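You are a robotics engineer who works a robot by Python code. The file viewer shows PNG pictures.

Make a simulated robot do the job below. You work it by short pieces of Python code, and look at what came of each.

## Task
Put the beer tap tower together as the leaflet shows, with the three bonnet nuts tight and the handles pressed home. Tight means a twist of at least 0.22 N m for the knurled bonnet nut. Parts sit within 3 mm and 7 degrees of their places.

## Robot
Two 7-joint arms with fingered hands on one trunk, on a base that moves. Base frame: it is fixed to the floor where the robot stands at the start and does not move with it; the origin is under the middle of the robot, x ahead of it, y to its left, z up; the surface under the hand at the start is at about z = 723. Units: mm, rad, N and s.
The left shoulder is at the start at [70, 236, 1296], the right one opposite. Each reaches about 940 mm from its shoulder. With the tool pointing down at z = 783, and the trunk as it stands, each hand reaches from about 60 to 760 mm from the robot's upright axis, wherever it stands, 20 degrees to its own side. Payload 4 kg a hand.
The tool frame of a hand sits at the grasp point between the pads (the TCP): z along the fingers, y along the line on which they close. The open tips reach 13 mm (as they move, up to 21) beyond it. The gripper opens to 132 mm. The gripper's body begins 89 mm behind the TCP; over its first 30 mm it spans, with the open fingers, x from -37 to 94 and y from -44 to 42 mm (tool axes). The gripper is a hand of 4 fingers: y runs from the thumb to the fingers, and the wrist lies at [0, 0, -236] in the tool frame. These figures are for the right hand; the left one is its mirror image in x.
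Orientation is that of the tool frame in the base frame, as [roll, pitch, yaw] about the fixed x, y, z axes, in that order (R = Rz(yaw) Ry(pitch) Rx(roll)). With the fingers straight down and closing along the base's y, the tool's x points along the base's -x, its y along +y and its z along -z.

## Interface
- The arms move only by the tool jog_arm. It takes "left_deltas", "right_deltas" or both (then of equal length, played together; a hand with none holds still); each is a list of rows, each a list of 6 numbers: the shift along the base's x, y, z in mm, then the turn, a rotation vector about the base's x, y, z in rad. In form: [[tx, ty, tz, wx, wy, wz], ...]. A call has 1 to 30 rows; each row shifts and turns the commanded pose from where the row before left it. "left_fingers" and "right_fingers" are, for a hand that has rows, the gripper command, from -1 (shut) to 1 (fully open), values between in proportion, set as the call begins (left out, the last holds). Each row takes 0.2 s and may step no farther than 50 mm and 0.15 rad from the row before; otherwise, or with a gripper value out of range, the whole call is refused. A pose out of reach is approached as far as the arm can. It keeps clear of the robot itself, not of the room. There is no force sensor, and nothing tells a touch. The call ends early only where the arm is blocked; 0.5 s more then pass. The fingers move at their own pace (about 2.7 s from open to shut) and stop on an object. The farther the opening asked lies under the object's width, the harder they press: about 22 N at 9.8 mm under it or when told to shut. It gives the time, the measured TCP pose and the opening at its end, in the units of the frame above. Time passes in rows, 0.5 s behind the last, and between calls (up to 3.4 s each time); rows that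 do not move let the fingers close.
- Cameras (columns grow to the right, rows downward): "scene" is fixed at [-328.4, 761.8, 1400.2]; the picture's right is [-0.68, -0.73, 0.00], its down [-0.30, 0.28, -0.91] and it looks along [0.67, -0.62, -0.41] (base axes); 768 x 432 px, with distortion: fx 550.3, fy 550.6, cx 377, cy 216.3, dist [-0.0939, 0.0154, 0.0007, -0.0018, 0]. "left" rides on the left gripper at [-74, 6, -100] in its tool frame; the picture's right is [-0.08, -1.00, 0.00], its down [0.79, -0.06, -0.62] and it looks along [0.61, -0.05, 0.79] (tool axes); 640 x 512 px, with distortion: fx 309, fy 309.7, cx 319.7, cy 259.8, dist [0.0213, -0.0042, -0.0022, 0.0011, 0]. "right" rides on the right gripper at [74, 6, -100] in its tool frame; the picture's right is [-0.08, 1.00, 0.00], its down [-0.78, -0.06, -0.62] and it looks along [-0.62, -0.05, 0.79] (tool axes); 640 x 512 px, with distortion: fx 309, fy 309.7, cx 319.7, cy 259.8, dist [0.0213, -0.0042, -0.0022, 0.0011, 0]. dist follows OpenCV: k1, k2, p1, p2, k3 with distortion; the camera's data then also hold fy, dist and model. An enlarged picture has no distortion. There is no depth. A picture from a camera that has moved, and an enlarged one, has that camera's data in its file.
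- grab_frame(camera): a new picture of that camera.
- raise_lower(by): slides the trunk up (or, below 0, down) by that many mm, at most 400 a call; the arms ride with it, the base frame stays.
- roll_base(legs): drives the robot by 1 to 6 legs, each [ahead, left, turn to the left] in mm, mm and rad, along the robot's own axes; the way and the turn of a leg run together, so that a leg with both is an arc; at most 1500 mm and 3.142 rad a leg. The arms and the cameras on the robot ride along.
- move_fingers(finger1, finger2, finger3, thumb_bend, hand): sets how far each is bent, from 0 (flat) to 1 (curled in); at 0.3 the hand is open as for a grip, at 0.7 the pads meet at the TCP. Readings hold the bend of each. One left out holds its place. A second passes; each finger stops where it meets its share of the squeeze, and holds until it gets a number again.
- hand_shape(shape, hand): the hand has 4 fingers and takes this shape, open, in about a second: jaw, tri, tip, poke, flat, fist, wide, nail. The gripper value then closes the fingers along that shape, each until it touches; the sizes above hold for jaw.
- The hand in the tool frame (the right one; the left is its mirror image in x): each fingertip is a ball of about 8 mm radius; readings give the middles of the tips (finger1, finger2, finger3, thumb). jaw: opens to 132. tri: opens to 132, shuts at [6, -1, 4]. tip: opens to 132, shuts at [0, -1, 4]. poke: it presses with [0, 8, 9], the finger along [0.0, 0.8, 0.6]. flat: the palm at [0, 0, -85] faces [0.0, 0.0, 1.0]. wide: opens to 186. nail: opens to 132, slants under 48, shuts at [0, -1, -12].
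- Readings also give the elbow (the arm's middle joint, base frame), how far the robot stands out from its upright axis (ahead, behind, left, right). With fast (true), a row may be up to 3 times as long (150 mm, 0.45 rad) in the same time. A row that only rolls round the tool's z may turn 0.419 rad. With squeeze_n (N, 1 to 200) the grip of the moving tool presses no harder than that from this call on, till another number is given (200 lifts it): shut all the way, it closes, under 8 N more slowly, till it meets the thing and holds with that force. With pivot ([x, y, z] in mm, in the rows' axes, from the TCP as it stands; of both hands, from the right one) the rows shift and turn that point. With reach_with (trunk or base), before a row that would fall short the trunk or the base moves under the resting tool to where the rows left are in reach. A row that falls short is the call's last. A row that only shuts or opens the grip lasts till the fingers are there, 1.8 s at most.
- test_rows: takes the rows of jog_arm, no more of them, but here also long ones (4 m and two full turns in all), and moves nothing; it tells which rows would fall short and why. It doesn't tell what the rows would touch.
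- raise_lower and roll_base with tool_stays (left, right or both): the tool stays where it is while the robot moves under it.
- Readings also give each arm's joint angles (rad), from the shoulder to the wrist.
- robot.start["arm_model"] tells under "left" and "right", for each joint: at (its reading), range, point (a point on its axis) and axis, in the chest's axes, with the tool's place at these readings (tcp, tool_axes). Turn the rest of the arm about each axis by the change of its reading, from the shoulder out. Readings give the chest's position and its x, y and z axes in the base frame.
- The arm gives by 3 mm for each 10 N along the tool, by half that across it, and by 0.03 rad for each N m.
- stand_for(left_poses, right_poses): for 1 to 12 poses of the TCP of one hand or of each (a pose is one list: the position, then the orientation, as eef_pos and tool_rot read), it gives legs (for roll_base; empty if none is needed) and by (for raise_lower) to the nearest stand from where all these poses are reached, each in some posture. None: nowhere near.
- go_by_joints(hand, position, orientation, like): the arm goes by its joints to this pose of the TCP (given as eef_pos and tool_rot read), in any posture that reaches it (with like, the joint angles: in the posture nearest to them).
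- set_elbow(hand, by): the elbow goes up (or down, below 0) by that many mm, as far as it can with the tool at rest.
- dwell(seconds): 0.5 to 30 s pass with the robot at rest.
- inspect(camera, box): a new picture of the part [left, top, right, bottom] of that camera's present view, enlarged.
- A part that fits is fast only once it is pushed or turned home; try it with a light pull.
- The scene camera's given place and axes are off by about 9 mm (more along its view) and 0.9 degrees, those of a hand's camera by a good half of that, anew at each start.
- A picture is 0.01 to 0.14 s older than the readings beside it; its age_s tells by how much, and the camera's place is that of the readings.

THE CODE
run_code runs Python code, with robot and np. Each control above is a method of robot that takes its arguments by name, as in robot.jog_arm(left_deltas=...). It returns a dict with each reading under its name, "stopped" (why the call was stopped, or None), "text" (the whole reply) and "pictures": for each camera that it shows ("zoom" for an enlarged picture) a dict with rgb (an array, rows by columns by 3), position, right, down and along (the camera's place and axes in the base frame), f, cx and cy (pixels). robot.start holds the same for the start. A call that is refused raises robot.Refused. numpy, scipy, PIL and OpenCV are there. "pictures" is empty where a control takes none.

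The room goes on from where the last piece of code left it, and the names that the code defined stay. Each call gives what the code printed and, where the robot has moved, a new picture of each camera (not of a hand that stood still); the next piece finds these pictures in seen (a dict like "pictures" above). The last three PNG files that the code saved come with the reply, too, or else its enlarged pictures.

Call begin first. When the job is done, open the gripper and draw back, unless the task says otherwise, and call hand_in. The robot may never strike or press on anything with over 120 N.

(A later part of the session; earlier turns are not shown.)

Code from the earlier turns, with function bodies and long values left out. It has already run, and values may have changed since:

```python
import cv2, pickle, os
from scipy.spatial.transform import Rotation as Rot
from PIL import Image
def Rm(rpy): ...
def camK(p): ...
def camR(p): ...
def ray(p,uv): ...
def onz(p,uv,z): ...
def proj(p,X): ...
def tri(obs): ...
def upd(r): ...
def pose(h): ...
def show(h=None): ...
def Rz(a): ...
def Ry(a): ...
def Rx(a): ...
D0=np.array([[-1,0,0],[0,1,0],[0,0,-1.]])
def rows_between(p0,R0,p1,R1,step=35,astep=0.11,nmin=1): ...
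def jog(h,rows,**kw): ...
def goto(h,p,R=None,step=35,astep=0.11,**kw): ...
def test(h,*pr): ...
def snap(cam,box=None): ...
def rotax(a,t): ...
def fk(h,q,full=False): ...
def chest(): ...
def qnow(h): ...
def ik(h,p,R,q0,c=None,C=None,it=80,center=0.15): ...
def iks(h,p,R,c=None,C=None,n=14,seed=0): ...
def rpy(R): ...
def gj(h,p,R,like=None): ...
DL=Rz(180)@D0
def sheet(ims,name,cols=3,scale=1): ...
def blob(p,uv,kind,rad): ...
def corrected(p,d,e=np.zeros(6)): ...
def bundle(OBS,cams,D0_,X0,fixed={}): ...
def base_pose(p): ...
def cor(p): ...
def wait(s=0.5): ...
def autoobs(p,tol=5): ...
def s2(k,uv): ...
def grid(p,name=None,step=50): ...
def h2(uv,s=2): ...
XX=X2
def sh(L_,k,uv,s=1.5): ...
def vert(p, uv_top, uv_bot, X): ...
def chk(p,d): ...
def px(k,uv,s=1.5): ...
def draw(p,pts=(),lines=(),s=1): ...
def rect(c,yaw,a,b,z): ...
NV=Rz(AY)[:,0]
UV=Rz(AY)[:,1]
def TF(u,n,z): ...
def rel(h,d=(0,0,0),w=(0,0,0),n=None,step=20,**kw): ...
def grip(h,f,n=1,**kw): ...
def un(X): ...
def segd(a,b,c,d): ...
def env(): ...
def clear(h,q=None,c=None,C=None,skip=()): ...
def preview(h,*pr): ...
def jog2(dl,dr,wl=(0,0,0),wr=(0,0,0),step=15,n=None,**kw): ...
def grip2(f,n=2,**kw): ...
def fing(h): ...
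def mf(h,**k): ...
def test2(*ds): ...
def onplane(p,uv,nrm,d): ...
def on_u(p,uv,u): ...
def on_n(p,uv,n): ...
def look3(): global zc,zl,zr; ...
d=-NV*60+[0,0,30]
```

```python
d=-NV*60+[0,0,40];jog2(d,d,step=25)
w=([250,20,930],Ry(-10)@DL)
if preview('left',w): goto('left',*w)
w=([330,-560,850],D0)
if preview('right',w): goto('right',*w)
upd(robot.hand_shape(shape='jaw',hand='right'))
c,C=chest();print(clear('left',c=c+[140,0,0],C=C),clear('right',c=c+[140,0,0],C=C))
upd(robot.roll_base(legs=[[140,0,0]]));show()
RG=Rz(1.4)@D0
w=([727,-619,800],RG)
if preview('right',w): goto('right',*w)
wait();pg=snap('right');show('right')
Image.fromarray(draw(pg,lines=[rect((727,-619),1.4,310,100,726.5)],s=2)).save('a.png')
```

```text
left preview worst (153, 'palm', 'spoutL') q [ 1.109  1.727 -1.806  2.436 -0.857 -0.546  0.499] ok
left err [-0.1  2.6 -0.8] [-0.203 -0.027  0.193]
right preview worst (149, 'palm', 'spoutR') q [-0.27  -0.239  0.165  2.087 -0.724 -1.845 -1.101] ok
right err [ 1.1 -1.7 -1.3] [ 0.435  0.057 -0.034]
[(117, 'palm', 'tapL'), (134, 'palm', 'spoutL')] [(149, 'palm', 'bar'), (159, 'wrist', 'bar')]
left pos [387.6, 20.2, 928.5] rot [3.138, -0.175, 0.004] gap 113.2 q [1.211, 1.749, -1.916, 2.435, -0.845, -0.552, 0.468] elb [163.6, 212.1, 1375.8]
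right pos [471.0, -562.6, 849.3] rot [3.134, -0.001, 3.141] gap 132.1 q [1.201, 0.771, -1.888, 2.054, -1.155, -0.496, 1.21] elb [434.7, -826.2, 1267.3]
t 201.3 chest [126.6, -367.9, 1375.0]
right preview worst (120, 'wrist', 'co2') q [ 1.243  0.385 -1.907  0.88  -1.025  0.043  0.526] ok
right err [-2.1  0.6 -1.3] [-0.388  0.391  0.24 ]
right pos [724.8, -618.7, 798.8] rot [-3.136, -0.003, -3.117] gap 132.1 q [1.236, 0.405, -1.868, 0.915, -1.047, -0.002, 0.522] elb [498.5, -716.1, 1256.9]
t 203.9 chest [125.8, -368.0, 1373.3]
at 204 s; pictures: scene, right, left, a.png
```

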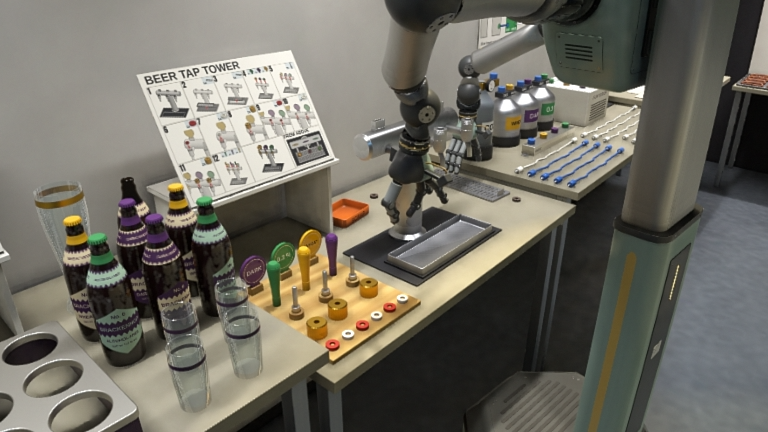

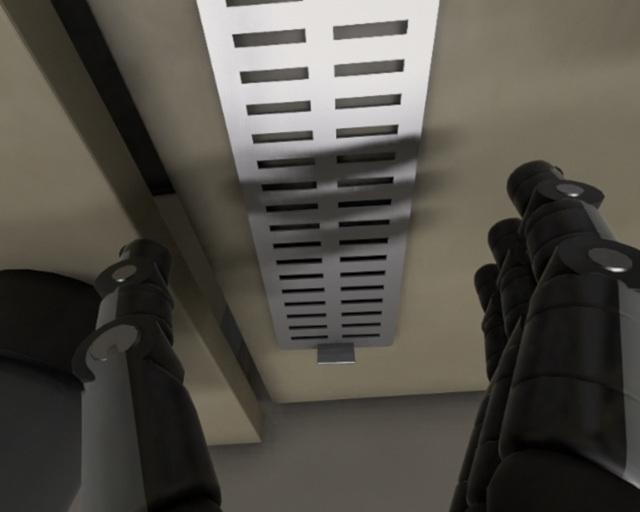

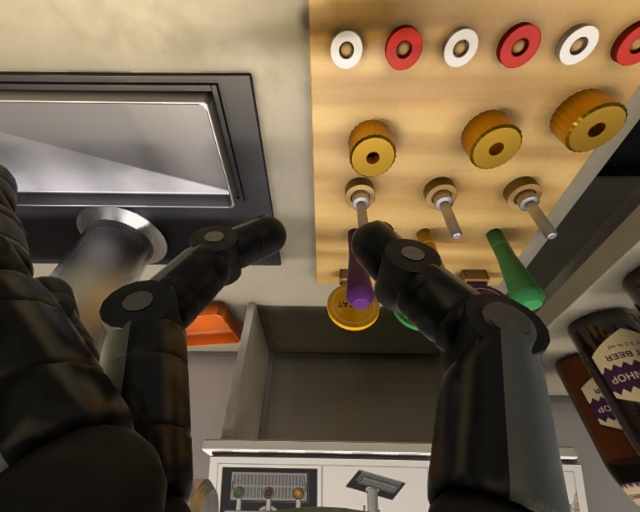

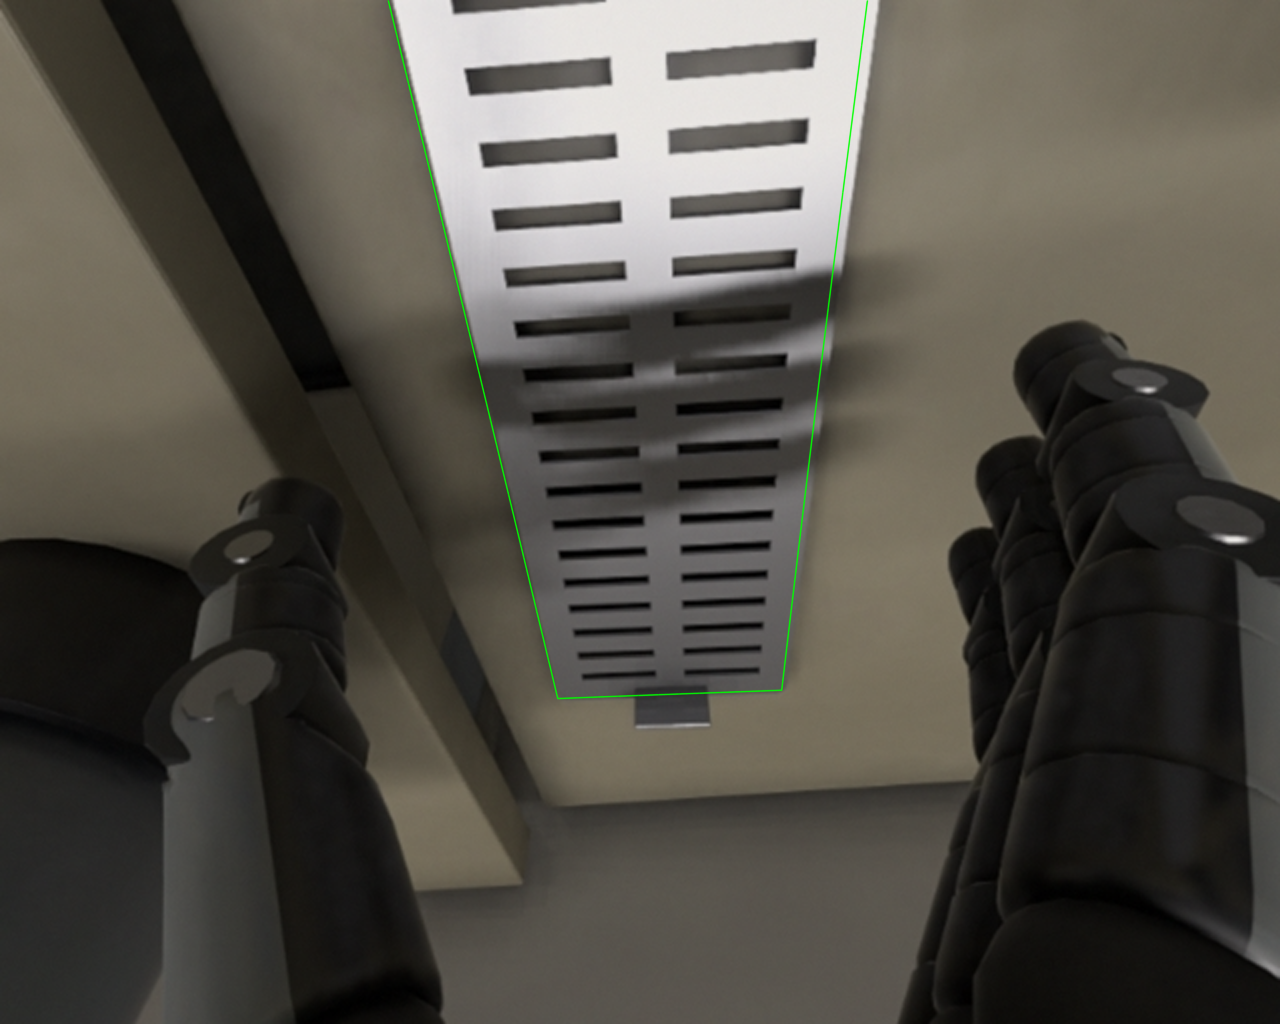

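```python
goto('right',[727,-617,760],RG,step=10,f=0.8)
goto('right',[727,-617,737],RG,step=6);wait();show('right');fing('right')
ims=[snap('right',[100,130,560,330])['rgb']]
for k in range(3):
    rel('right',(0,0,-2));wait();print(pose('right')[0]);fing('right');ims.append(snap('right',[100,130,560,330])['rgb'])
sheet(ims,'a.png',2)
a=snap('scene',[425,150,505,205]);Image.fromarray(a['rgb']).save('b.png')
```

```text
right err [0.4 0.9 0. ] [ 0.041 -0.286  0.066]
right err [ 0.3 -0.8 -0.1] [0.256 0.293 0.18 ]
right pos [729.8, -617.0, 737.6] rot [3.138, -0.007, -3.115] gap 118.0 q [1.114, 0.23, -1.925, 0.548, -0.948, 0.129, 0.401] elb [493.8, -658.1, 1213.5]
t 206.9 chest [127.9, -366.5, 1373.3]
right jaw gap 118.0 bend [0.34, 0.34, 0.34, 0.35] tips [[23.7, 66.6, 6.0], [-0.1, 68.5, 5.2], [-22.7, 67.7, 5.5], [-0.5, -68.3, 3.8]]
[ 728.2 -618.3  735. ]
right jaw gap 118.0 bend [0.34, 0.34, 0.34, 0.35] tips [[23.7, 66.6, 6.0], [-0.1, 68.5, 5.2], [-22.7, 67.7, 5.5], [-0.5, -68.3, 3.8]]
[ 728.6 -617.   733.6]
right jaw gap 118.0 bend [0.34, 0.34, 0.34, 0.35] tips [[23.7, 66.6, 6.0], [-0.1, 68.5, 5.2], [-22.7, 67.7, 5.5], [0.5, -68.8, 3.3]]
[ 729.5 -617.5  733.3]
right jaw gap 119.0 bend [0.34, 0.34, 0.34, 0.34] tips [[22.6, 67.9, 5.4], [-0.1, 68.5, 5.2], [-23.3, 66.7, 5.9], [0.5, -68.8, 3.3]]
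at 210 s; pictures: scene, right, a.png, b.png
```

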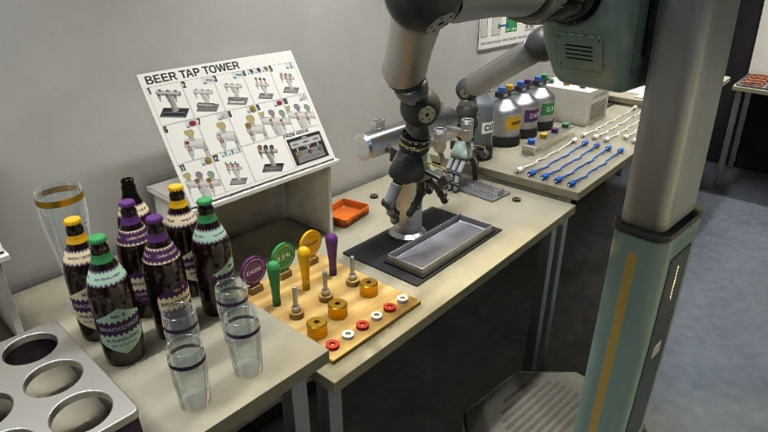

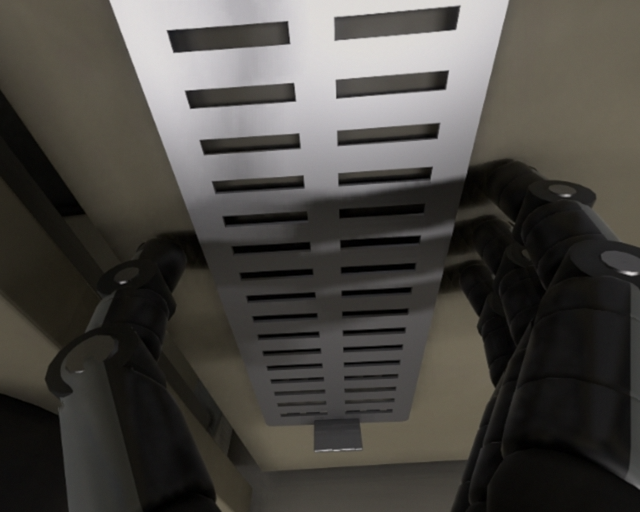

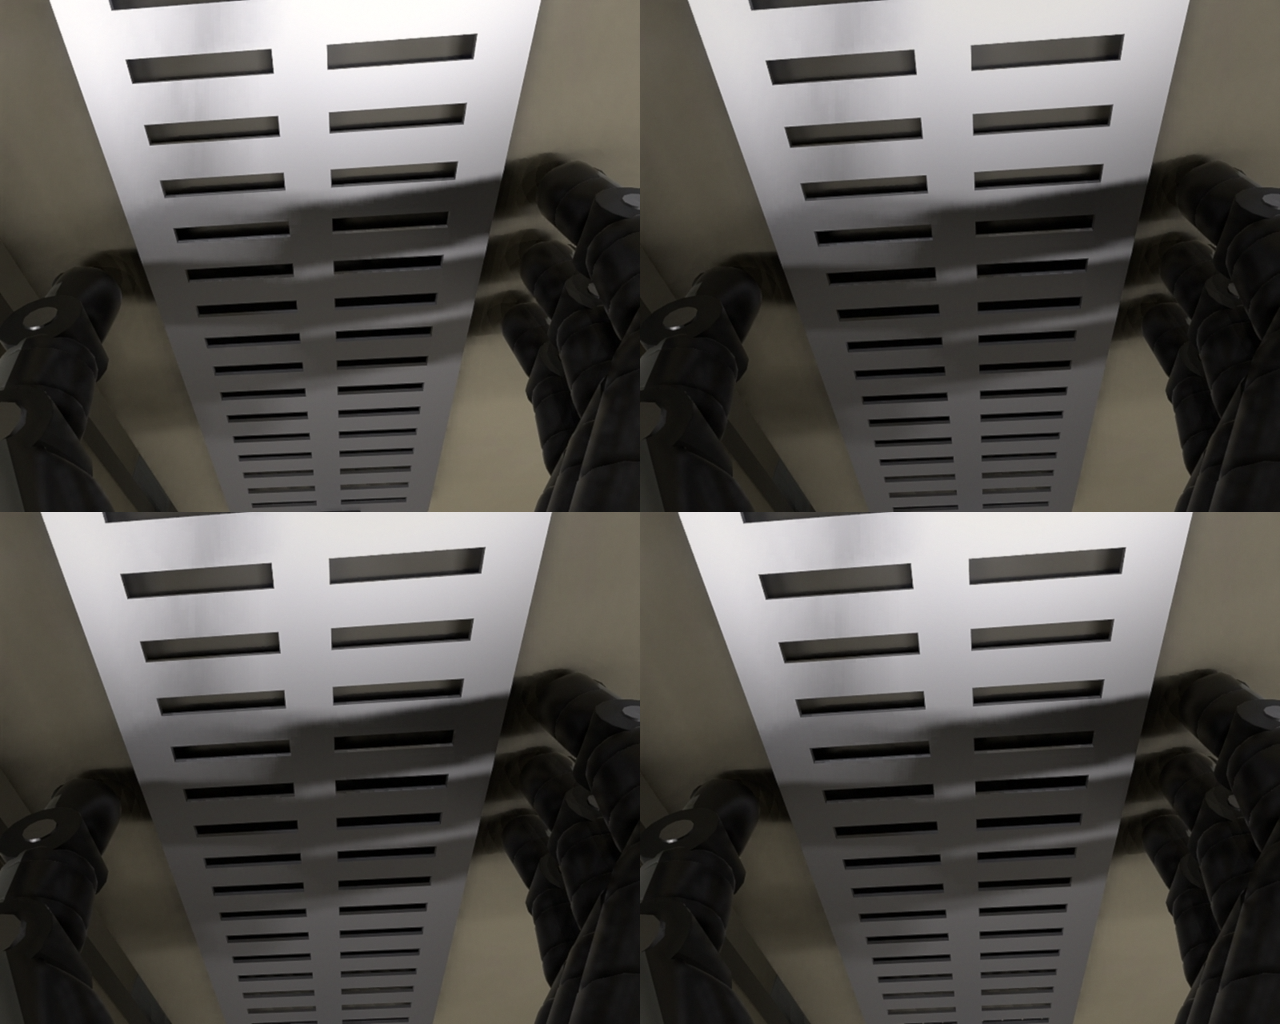

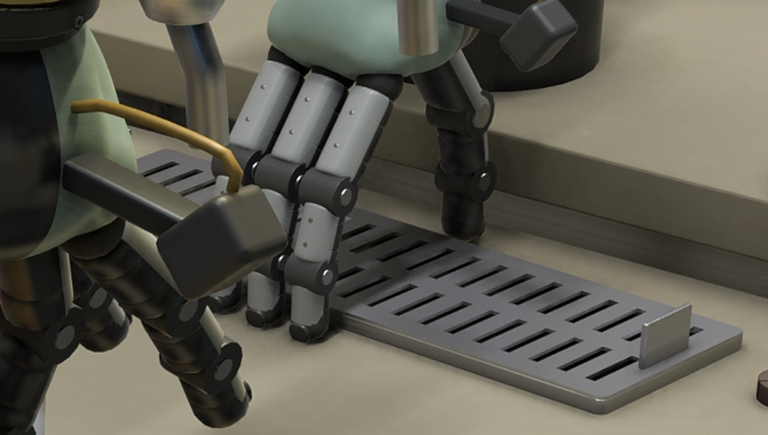

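```python
rel('right',(0,0,1.5))
for f in (0.62,0.52,0.44): grip('right',f,2,squeeze_n=12)
rel('right',(0,0,12),step=3);wait();fing('right');print(pose('right')[0])
a=snap('scene',[425,150,525,215])
```

```text
right gap 110.1 bend [0.37, 0.37, 0.38, 0.36] tips [[22.8, 62.1, 6.3], [0.0, 62.7, 5.7], [-23.5, 60.9, 6.3], [-0.6, -63.7, 4.3]] pos [728.2, -618.3, 733.8]
right gap 97.9 bend [0.4, 0.41, 0.41, 0.41] tips [[23.0, 57.2, 4.4], [0.1, 56.8, 5.2], [-22.4, 56.3, 5.7], [-0.1, -59.1, 3.9]] pos [728.3, -617.9, 733.8]
right gap 95.6 bend [0.41, 0.41, 0.41, 0.41] tips [[22.9, 56.0, 5.7], [0.2, 55.8, 5.2], [-22.4, 56.3, 5.7], [-0.2, -58.8, 3.2]] pos [727.9, -617.4, 732.3]
right jaw gap 94.4 bend [0.41, 0.41, 0.41, 0.42] tips [[23.7, 54.9, 6.0], [-0.4, 55.0, 4.9], [-23.0, 55.2, 5.2], [0.4, -56.8, 3.2]]
[ 728.3 -618.2  743.9]
at 215 s; pictures: scene, right, 348_zoom.png
```

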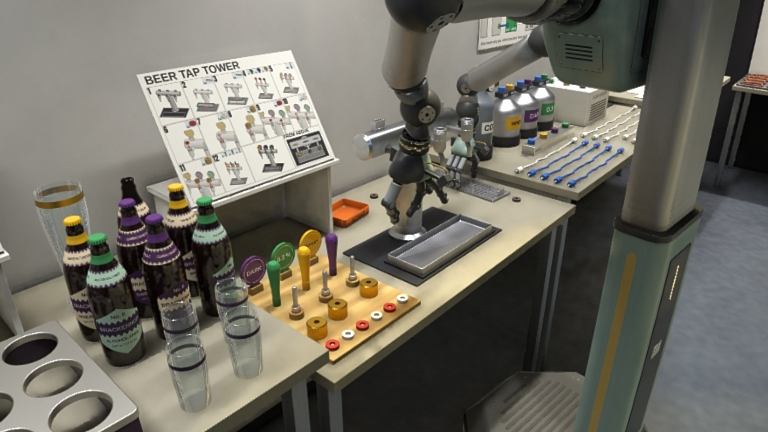

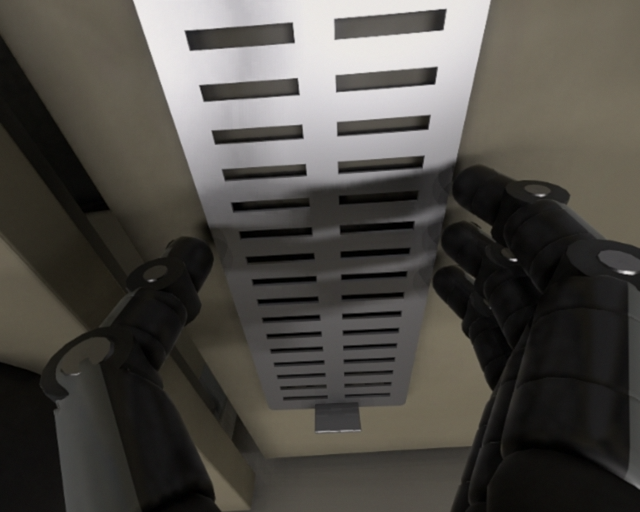

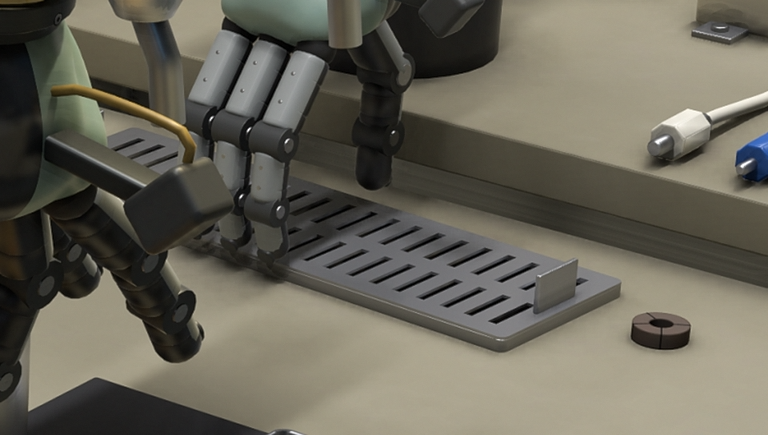

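```python
grip('right',0.7,2);rel('right',(0,0,-12.5),step=4);wait()
for f in (0.5,0.42,0.34): grip('right',f,3,squeeze_n=14)
i1=snap('right')['rgb']
rel('right',(0,0,12),step=2);wait();fing('right');print(pose('right')[0])
a=snap('scene',[425,150,525,215]);sheet([i1,a['rgb']],'a.png',2)
```

```text
right gap 112.2 bend [0.36, 0.36, 0.36, 0.37] tips [[22.5, 63.4, 5.8], [0.6, 62.9, 6.3], [-23.3, 64.1, 6.1], [-0.3, -65.6, 3.2]] pos [728.3, -618.1, 743.8]
right gap 100.4 bend [0.4, 0.41, 0.41, 0.39] tips [[23.6, 56.8, 6.0], [0.5, 56.1, 4.9], [-22.6, 55.9, 4.8], [0.0, -58.4, 3.7]] pos [729.7, -618.1, 733.9]
right gap 94.6 bend [0.41, 0.41, 0.41, 0.41] tips [[23.3, 55.8, 5.4], [0.2, 55.3, 5.0], [-23.4, 54.6, 4.5], [0.0, -59.1, 3.5]] pos [728.2, -617.2, 733.9]
right gap 94.9 bend [0.41, 0.41, 0.42, 0.41] tips [[22.3, 55.8, 6.5], [0.2, 55.3, 5.0], [-23.4, 54.6, 4.5], [-0.3, -58.5, 4.3]] pos [728.1, -617.5, 734.2]
right jaw gap 85.9 bend [0.43, 0.44, 0.43, 0.45] tips [[23.0, 51.7, 5.9], [-0.7, 51.2, 6.0], [-23.7, 53.3, 6.2], [0.1, -54.5, 4.6]]
[ 729.9 -617.1  744.1]
at 223 s; pictures: scene, right, a.png
```

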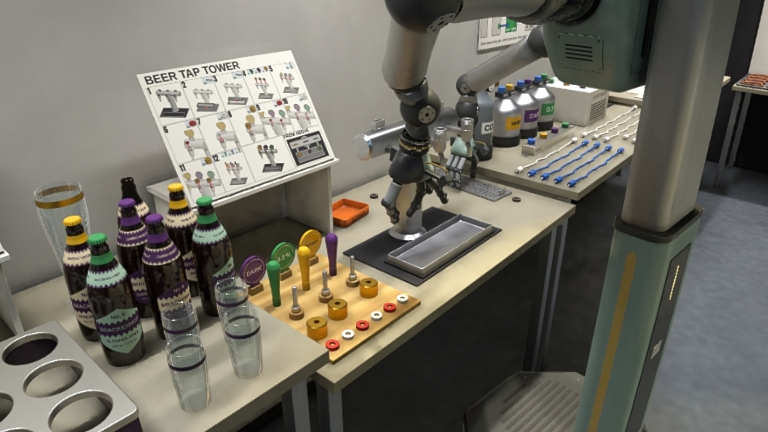

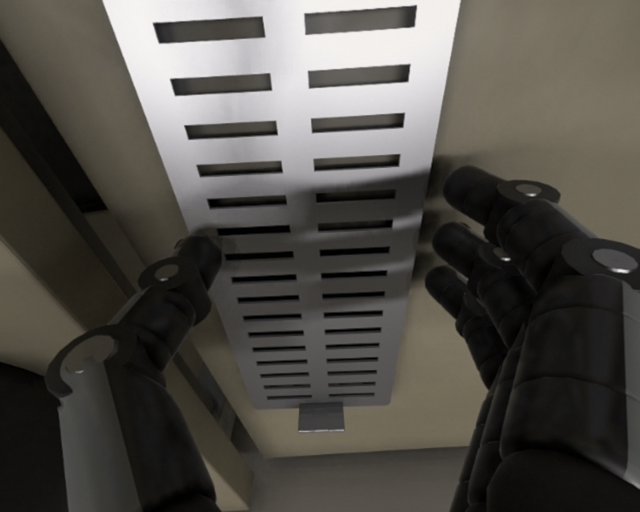

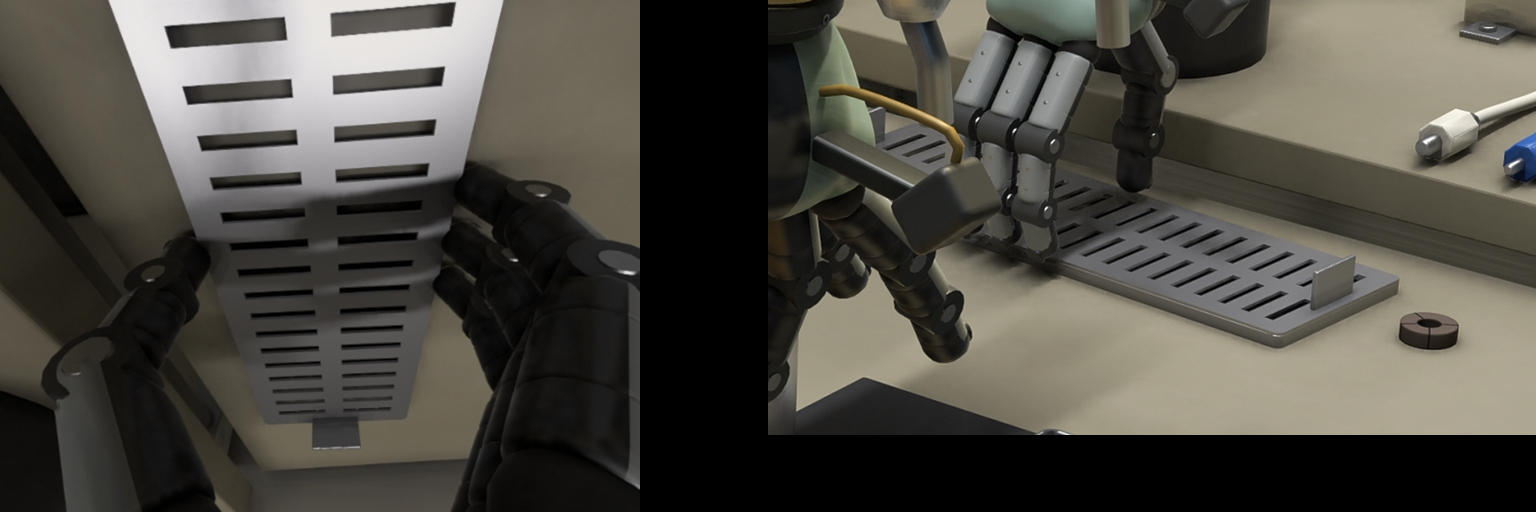

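```python
grip('right',0.8,3);wait();pg=snap('right');q=cor(pg)
e=[onz(q,uv,726.5) for uv in ((104,0),(253,408),(461,0),(390,404))];print(e)
yl=np.interp(727,[e[2][0],e[3][0]],[e[2][1],e[3][1]]);yr=np.interp(727,[e[0][0],e[1][0]],[e[0][1],e[1][1]]);gy=(yl+yr)/2
gyaw=np.degrees(np.arctan2((e[1]+e[3]-e[0]-e[2])[1],(e[1]+e[3]-e[0]-e[2])[0]));print(yl,yr,gy,gyaw)
RG=Rz(gyaw)@Rx(1.3)@D0
goto('right',[727,gy+1,742],RG);goto('right',[727,gy+1,735],RG,step=4)
for k in range(3):
    rel('right',(0,0,-1.5));wait();print(pose('right')[0],np.degrees(Rot.from_matrix(pose('right')[1]@RG.T).as_rotvec()))
a=snap('scene',[425,150,525,215])
```

```text
right gap 118.1 bend [0.34, 0.34, 0.34, 0.35] tips [[23.3, 68.5, 4.8], [-0.6, 67.9, 4.6], [-23.5, 67.8, 4.9], [0.2, -69.1, 3.6]] pos [730.0, -617.3, 744.1]
[array([ 648.788, -677.246,  726.5  ]), array([ 879.628, -675.623,  726.5  ]), array([ 652.985, -576.35 ,  726.5  ]), array([ 879.087, -574.568,  726.5  ])]
-575.766519665583 -676.6958596374518 -626.2311896515174 0.4269423774469965
right err [-0.8   -0.969  1.3  ] [0.109 0.001 0.18 ]
right err [-1.1   -0.769 -0.6  ] [-0.12  -0.    -0.393]
[ 727.7 -625.   733.5] [-0.407  0.056 -0.393]
[ 726.1 -624.4  732.3] [-0.751  0.054 -0.278]
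[ 726.  -624.4  732.2] [-0.978 -0.235 -0.223]
at 230 s; pictures: scene, right, 372_zoom.png
```

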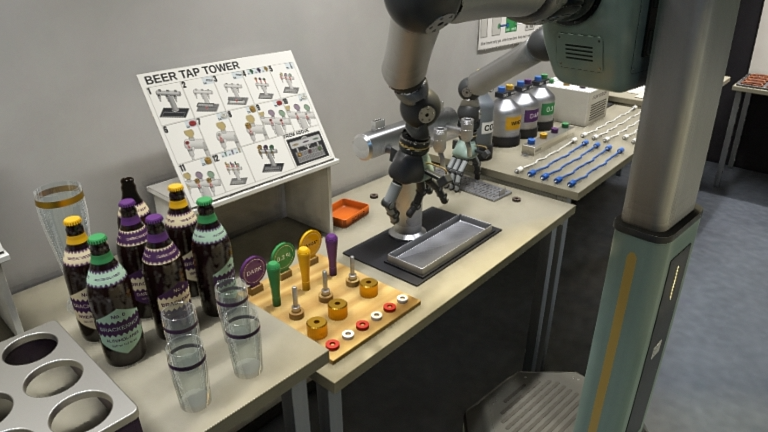

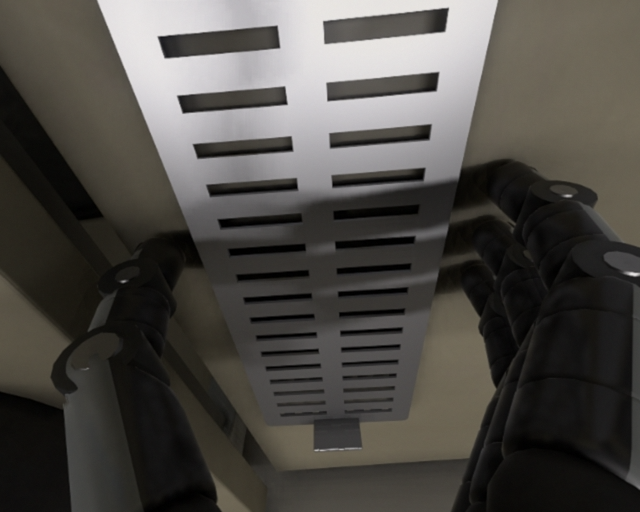

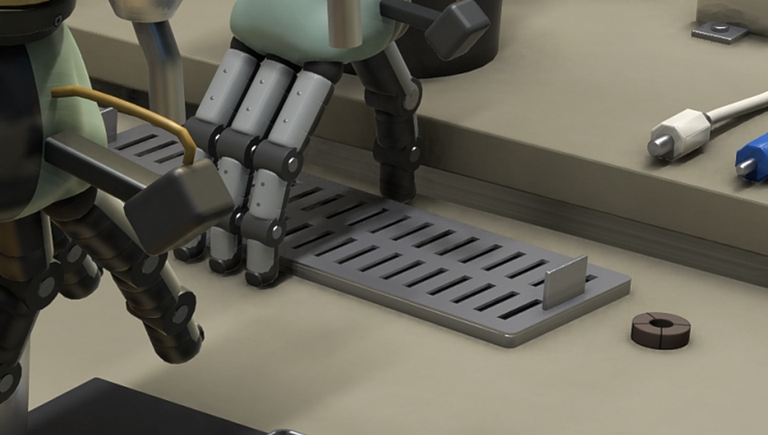

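```python
rel('right',(0,0,0.7))
for f in (0.55,0.45,0.36): grip('right',f,3,squeeze_n=14)
i1=snap('right')['rgb']
rel('right',(0,0,6),step=1.5);wait();fing('right');print(pose('right')[0])
a=snap('scene',[425,150,525,215]);sheet([i1,a['rgb']],'a.png',2)
```

```text
right gap 105.1 bend [0.39, 0.39, 0.39, 0.37] tips [[23.1, 59.4, 5.0], [0.8, 58.1, 4.2], [-23.6, 59.1, 5.4], [0.4, -65.6, 3.1]] pos [726.7, -625.5, 732.4]
right gap 93.6 bend [0.42, 0.42, 0.42, 0.41] tips [[23.6, 54.1, 5.2], [0.4, 54.2, 5.1], [-23.8, 53.7, 4.8], [-0.5, -62.7, 3.4]] pos [727.0, -625.6, 732.6]
right gap 91.6 bend [0.43, 0.43, 0.43, 0.41] tips [[22.5, 53.1, 5.8], [-0.6, 52.7, 5.3], [-23.6, 51.9, 5.3], [-0.4, -61.2, 3.9]] pos [726.9, -625.2, 732.5]
right jaw gap 92.3 bend [0.42, 0.42, 0.42, 0.41] tips [[22.5, 53.1, 5.8], [0.0, 54.3, 5.4], [-23.0, 54.3, 5.2], [0.7, -59.8, 2.8]]
[ 725.7 -624.   735.7]
at 235 s; pictures: scene, right, a.png
```

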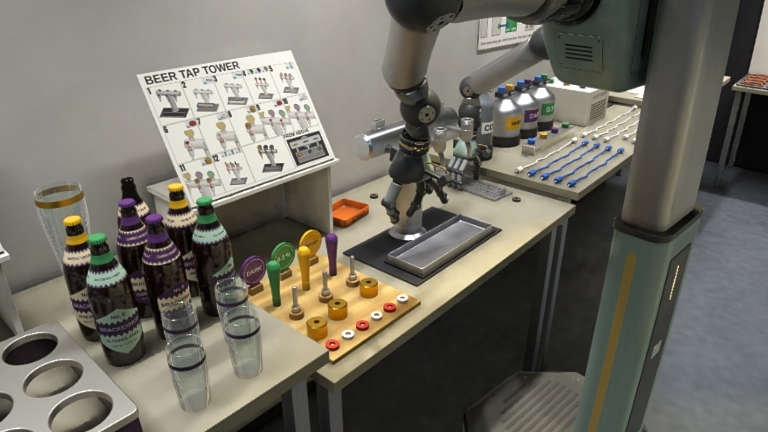

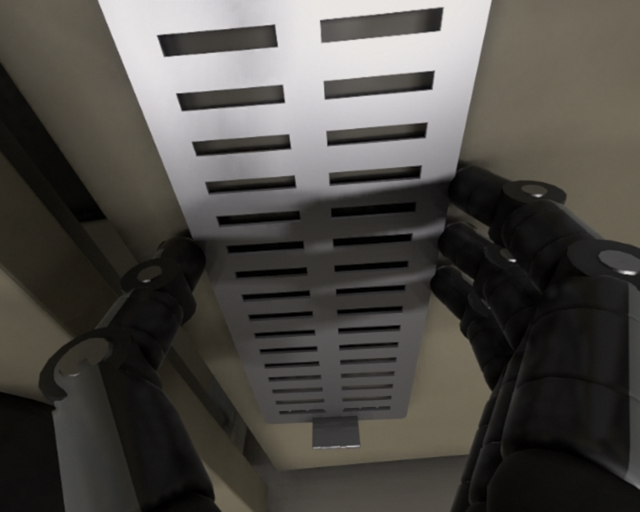

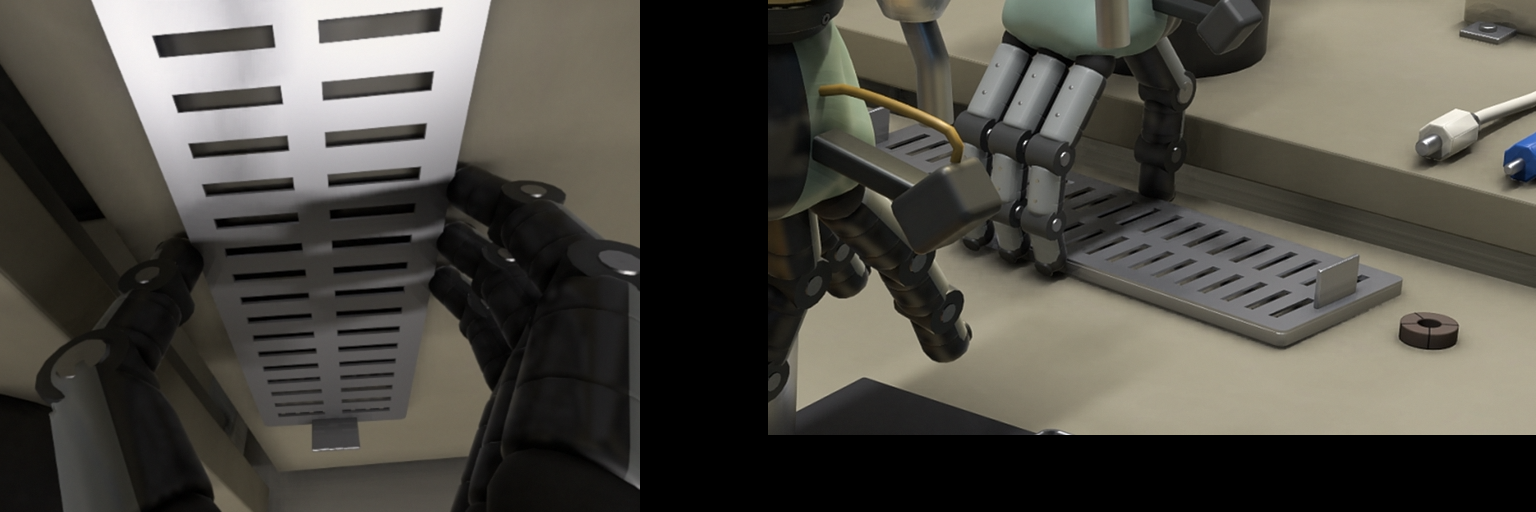

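```python
rel('right',(0,0,3),step=1.5);wait();fing('right');i1=snap('right')['rgb']
rel('right',(-10,90,0),step=8);wait();fing('right');i2=snap('right')['rgb'];print(clear('right'))
sheet([i1,i2],'a.png',2)
```

```text
right jaw gap 86.7 bend [0.44, 0.43, 0.43, 0.44] tips [[22.9, 50.5, 5.3], [0.1, 51.8, 5.3], [-23.8, 51.6, 5.1], [-0.2, -55.4, 2.8]]
right jaw gap 89.5 bend [0.43, 0.43, 0.43, 0.43] tips [[23.3, 53.2, 5.4], [0.2, 53.6, 4.6], [-23.2, 53.6, 5.0], [0.0, -54.5, 2.7]]
[(104, 'fore', 'bar'), (106, 'wrist', 'bar')]
at 240 s; pictures: scene, right, a.png
```

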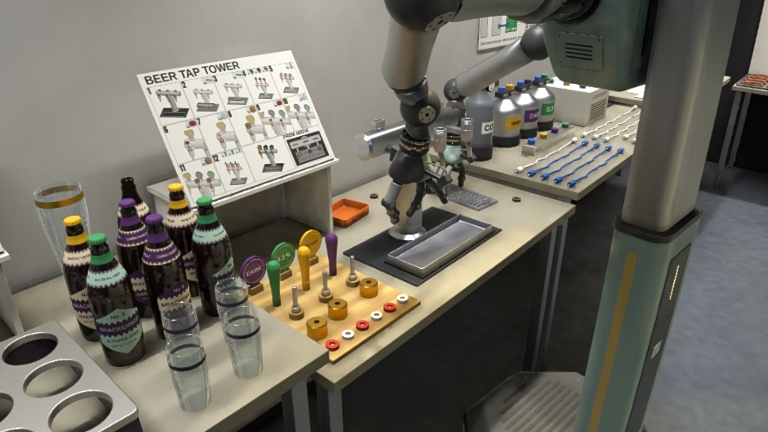

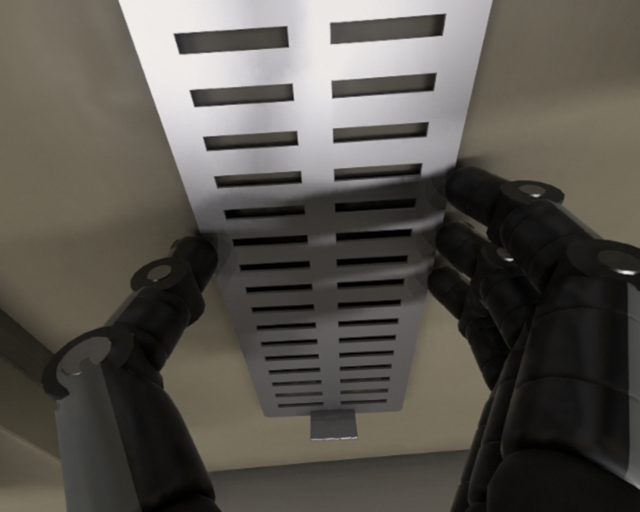

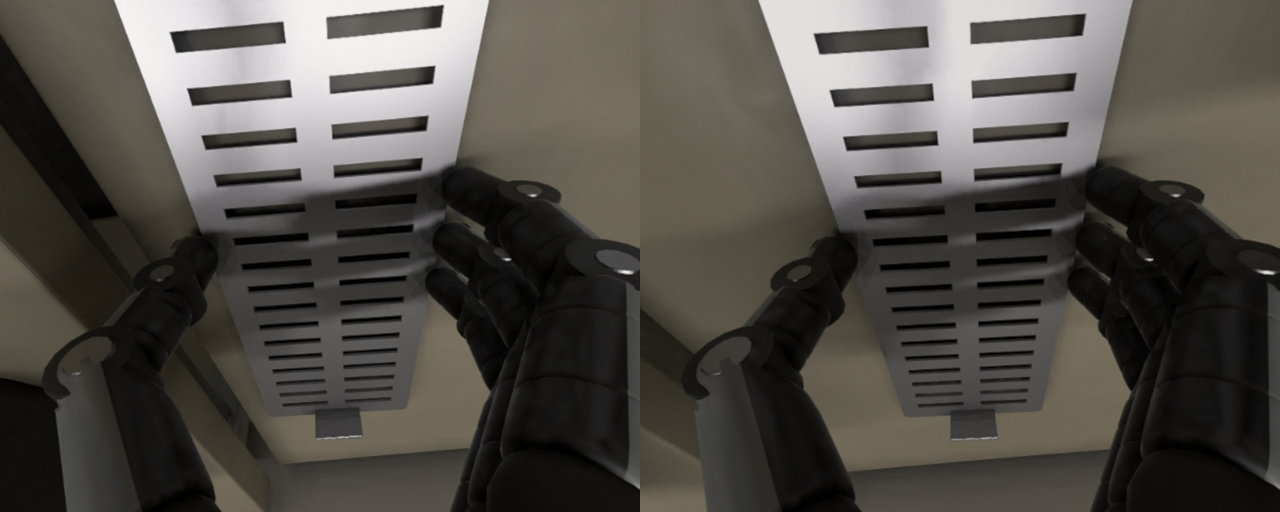

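```python
WASH=un(XX['old'])[:2]+[-2,0];print(WASH)
def gclear(c,phi):
    a=np.array([-np.sin(np.radians(phi)),np.cos(np.radians(phi))]);b=np.array([a[1],-a[0]])
    def dist(P):
        d=P-c;x=np.abs(d@a)-156;y=np.abs(d@b)-51
        return np.where((x<0)&(y<0),np.maximum(x,y),np.hypot(np.maximum(x,0),np.maximum(y,0)))
    M=np.r_[[[-197,n] for n in range(-69,180,6)],[[u,-69] for u in range(-197,0,6)]]
    return float(dist(WASH[None])[0]-13),float(dist(M).min())
for phi in range(0,91,10):
    best=None
    for u in range(-400,-200,4):
        for n in range(-130,40,3):
            w,m=gclear(np.array([u,n],float),phi)
            if w>16 and m>9 and (best is None or n>best[1]): best=(u,n,round(w),round(m))
    print(phi,best)
for c,phi in [((-290,0),5),((-275,-50),15),((-268,-75),30),((-264,-88),45),((-262,-96),60),((-262,-107),75)]: print(c,phi,gclear(np.array(c,float),phi))
```

```text
[-415.868    7.439]
0 (-332, 38, 20, 84)
10 (-340, 38, 16, 71)
20 (-340, 38, 18, 47)
30 (-340, 38, 17, 21)
40 (-252, -97, 17, 9)
50 (-260, -97, 18, 11)
60 (-400, -97, 19, 75)
70 (-400, -85, 17, 44)
80 (-400, -79, 18, 41)
90 (-400, -73, 16, 47)
(-290, 0) 5 (60.740523575664966, 35.63236067294392)
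(-275, -50) 15 (57.20165919638312, 19.424652593599433)
(-268, -75) 30 (22.838003971366348, 13.48780366869515)
(-264, -88) 45 (5.87198510148454, 9.811183182043088)
(-262, -96) 60 (15.97268993482865, 4.882685902179851)
(-262, -107) 75 (16.723297055002853, 2.5284193306484397)
at 240 s; pictures: none, as the robot has not moved
```

```python
PATH=[((-290,0),5),((-275,-50),15),((-270,-80),28),((-258,-98),40),((-262,-103),50),((-275,-103),62),((-290,-102),76)]
for (c0,f0),(c1,f1) in zip(PATH,PATH[1:]):
    print([np.round(gclear(np.array(c0)+(np.array(c1)-c0)*s,f0+(f1-f0)*s)).tolist() for s in (0,.33,.66,1)])
grip('right',0.8,3);wait();pg=snap('right');q=cor(pg)
Image.fromarray(cv2.resize(pg['rgb'],None,fx=2,fy=2,interpolation=cv2.INTER_CUBIC)).save('a.png')
```

```text
[[61.0, 36.0], [62.0, 29.0], [61.0, 23.0], [57.0, 19.0]]
[[57.0, 19.0], [48.0, 18.0], [37.0, 18.0], [24.0, 19.0]]
[[24.0, 19.0], [14.0, 17.0], [8.0, 15.0], [13.0, 14.0]]
[[13.0, 14.0], [16.0, 15.0], [18.0, 16.0], [20.0, 17.0]]
[[20.0, 17.0], [17.0, 17.0], [13.0, 17.0], [7.0, 16.0]]
[[7.0, 16.0], [-1.0, 13.0], [-2.0, 9.0], [12.0, 4.0]]
right gap 118.6 bend [0.34, 0.34, 0.34, 0.34] tips [[22.1, 67.3, 5.1], [0.0, 66.9, 5.6], [-22.5, 67.4, 4.7], [-0.6, -70.2, 4.4]] pos [715.0, -535.4, 738.8]
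at 242 s; pictures: scene, right, a.png
```

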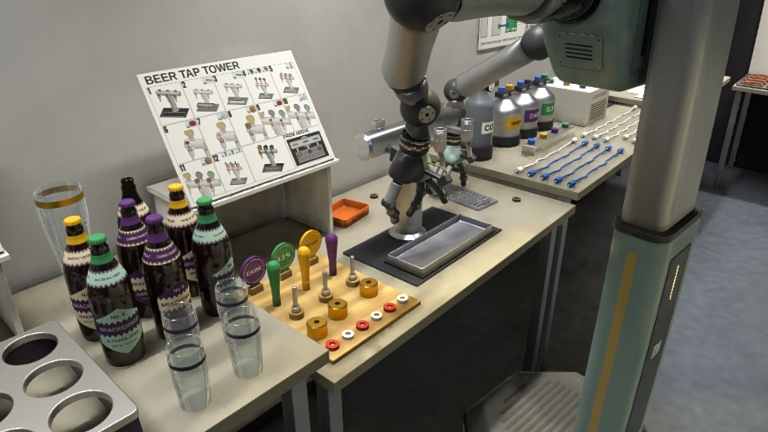

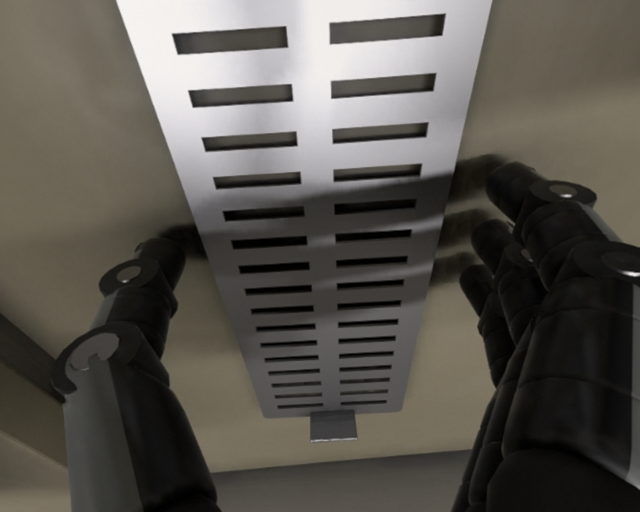

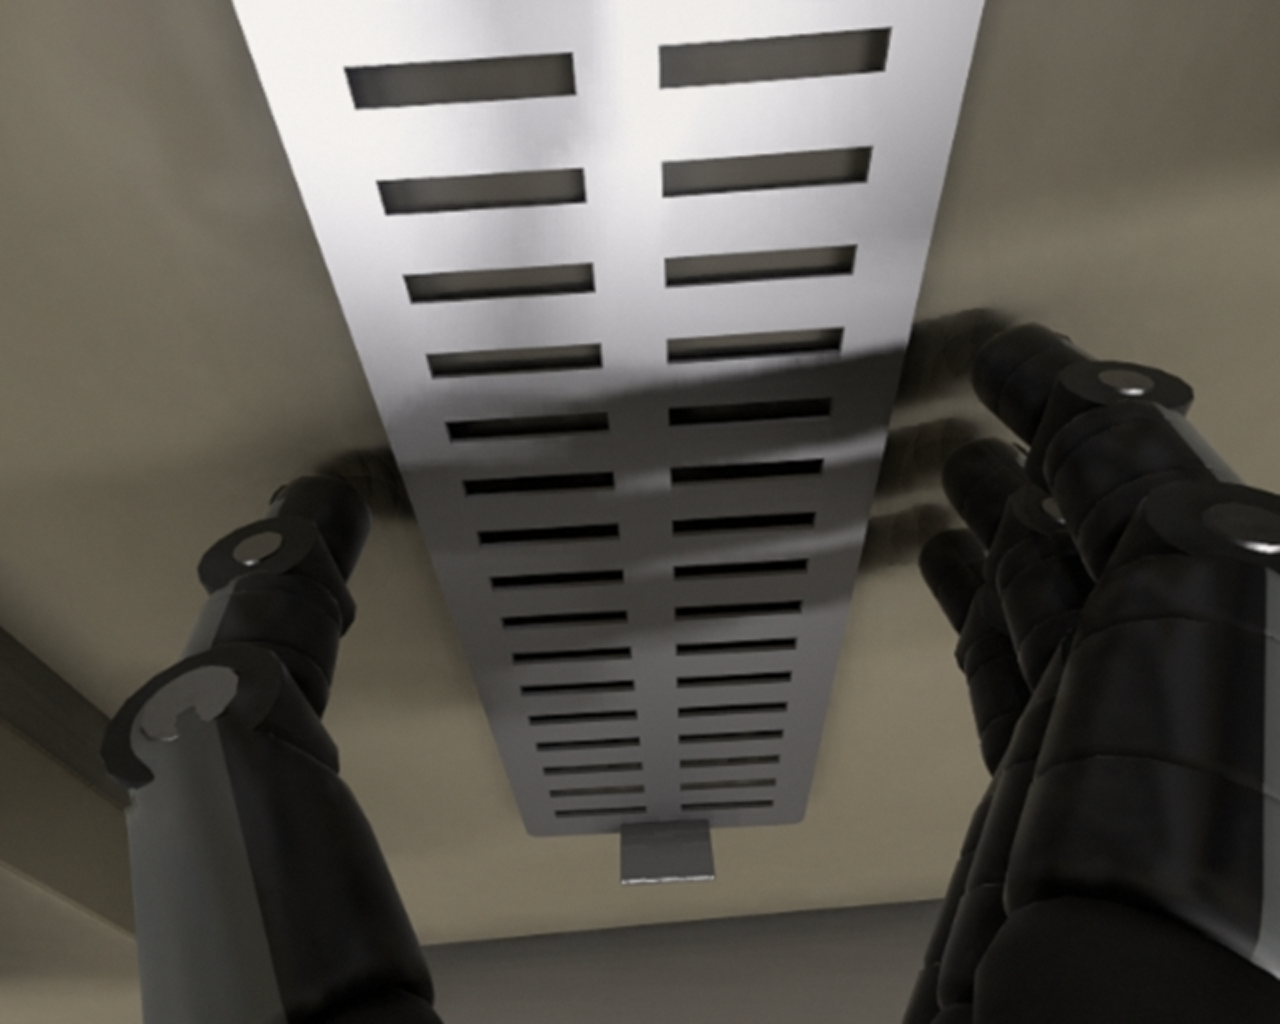

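```python
PATH=[((-290,0),5),((-275,-50),15),((-266,-82),28),((-257,-100),40),((-257,-106),50),((-257,-108),62),((-260,-114),72)]
for (c0,f0),(c1,f1) in zip(PATH,PATH[1:]):
    print([np.round(gclear(np.array(c0)+(np.array(c1)-c0)*s,f0+(f1-f0)*s)).tolist() for s in (0,.33,.66,1)])
def gpose(p,pts):
    q=cor(p);e=[onz(q,uv,726.5) for uv in pts]
    d=e[1]+e[3]-e[0]-e[2];yaw=np.degrees(np.arctan2(d[1],d[0]));c=(e[1]+e[3])/2-Rz(yaw)[:,0]*155;return c,yaw
gc,gyaw=gpose(pg,[h2(u) for u in ((232,0),(526,838),(985,0),(803,824))]);print(gc,gyaw,un(gc))
RG=Rz(gyaw)@Rx(0.4)@D0
goto('right',[gc[0],gc[1]+1,733.8],RG,step=3)
for f in (0.55,0.42): grip('right',f,3,squeeze_n=10)
tgt=np.array([530,-525,0.]);d=tgt-gc;d[2]=0
if preview('right',(pose('right')[0]+d,RG)): rel('right',d,step=8)
wait();fing('right');show('right');pg=snap('right');a=snap('scene',[430,160,590,260])
```

```text
[[61.0, 36.0], [62.0, 29.0], [61.0, 23.0], [57.0, 19.0]]
[[57.0, 19.0], [49.0, 17.0], [39.0, 16.0], [26.0, 16.0]]
[[26.0, 16.0], [16.0, 15.0], [11.0, 15.0], [15.0, 15.0]]
[[15.0, 15.0], [20.0, 15.0], [23.0, 16.0], [26.0, 16.0]]
[[26.0, 16.0], [27.0, 15.0], [27.0, 13.0], [25.0, 12.0]]
[[25.0, 12.0], [23.0, 12.0], [21.0, 12.0], [21.0, 11.0]]
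[ 716.452 -537.034  726.5  ] -0.8376408551667844 [-330.777  203.606  726.5  ]
right err [ 2.048 -0.566  0.2  ] [-0.139 -0.17   0.059]
right gap 102.8 bend [0.39, 0.39, 0.39, 0.39] tips [[23.4, 59.1, 5.1], [-0.2, 59.2, 7.0], [-22.4, 59.8, 4.6], [-0.3, -60.8, 3.9]] pos [718.5, -537.0, 734.1]
right gap 98.5 bend [0.41, 0.41, 0.41, 0.41] tips [[23.0, 57.4, 6.3], [-0.8, 56.5, 5.8], [-23.3, 57.5, 6.1], [-0.5, -57.7, 4.6]] pos [717.0, -538.0, 735.1]
right preview worst (73, 'wrist', 'bar') q [ 1.003  0.534 -1.845  1.525 -0.956 -0.45   0.919] ok
right jaw gap 98.5 bend [0.4, 0.4, 0.4, 0.41] tips [[23.0, 57.4, 6.3], [-0.8, 56.5, 5.8], [-23.3, 57.5, 6.1], [-0.5, -57.7, 4.6]]
right pos [530.7, -523.9, 734.6] rot [3.138, 0.005, 3.128] gap 98.5 q [1.031, 0.524, -1.89, 1.543, -0.939, -0.447, 0.953] elb [459.0, -754.2, 1203.5]
t 251.3 chest [125.2, -367.7, 1374.0]
at 251 s; pictures: scene, right, 401_zoom.png
```

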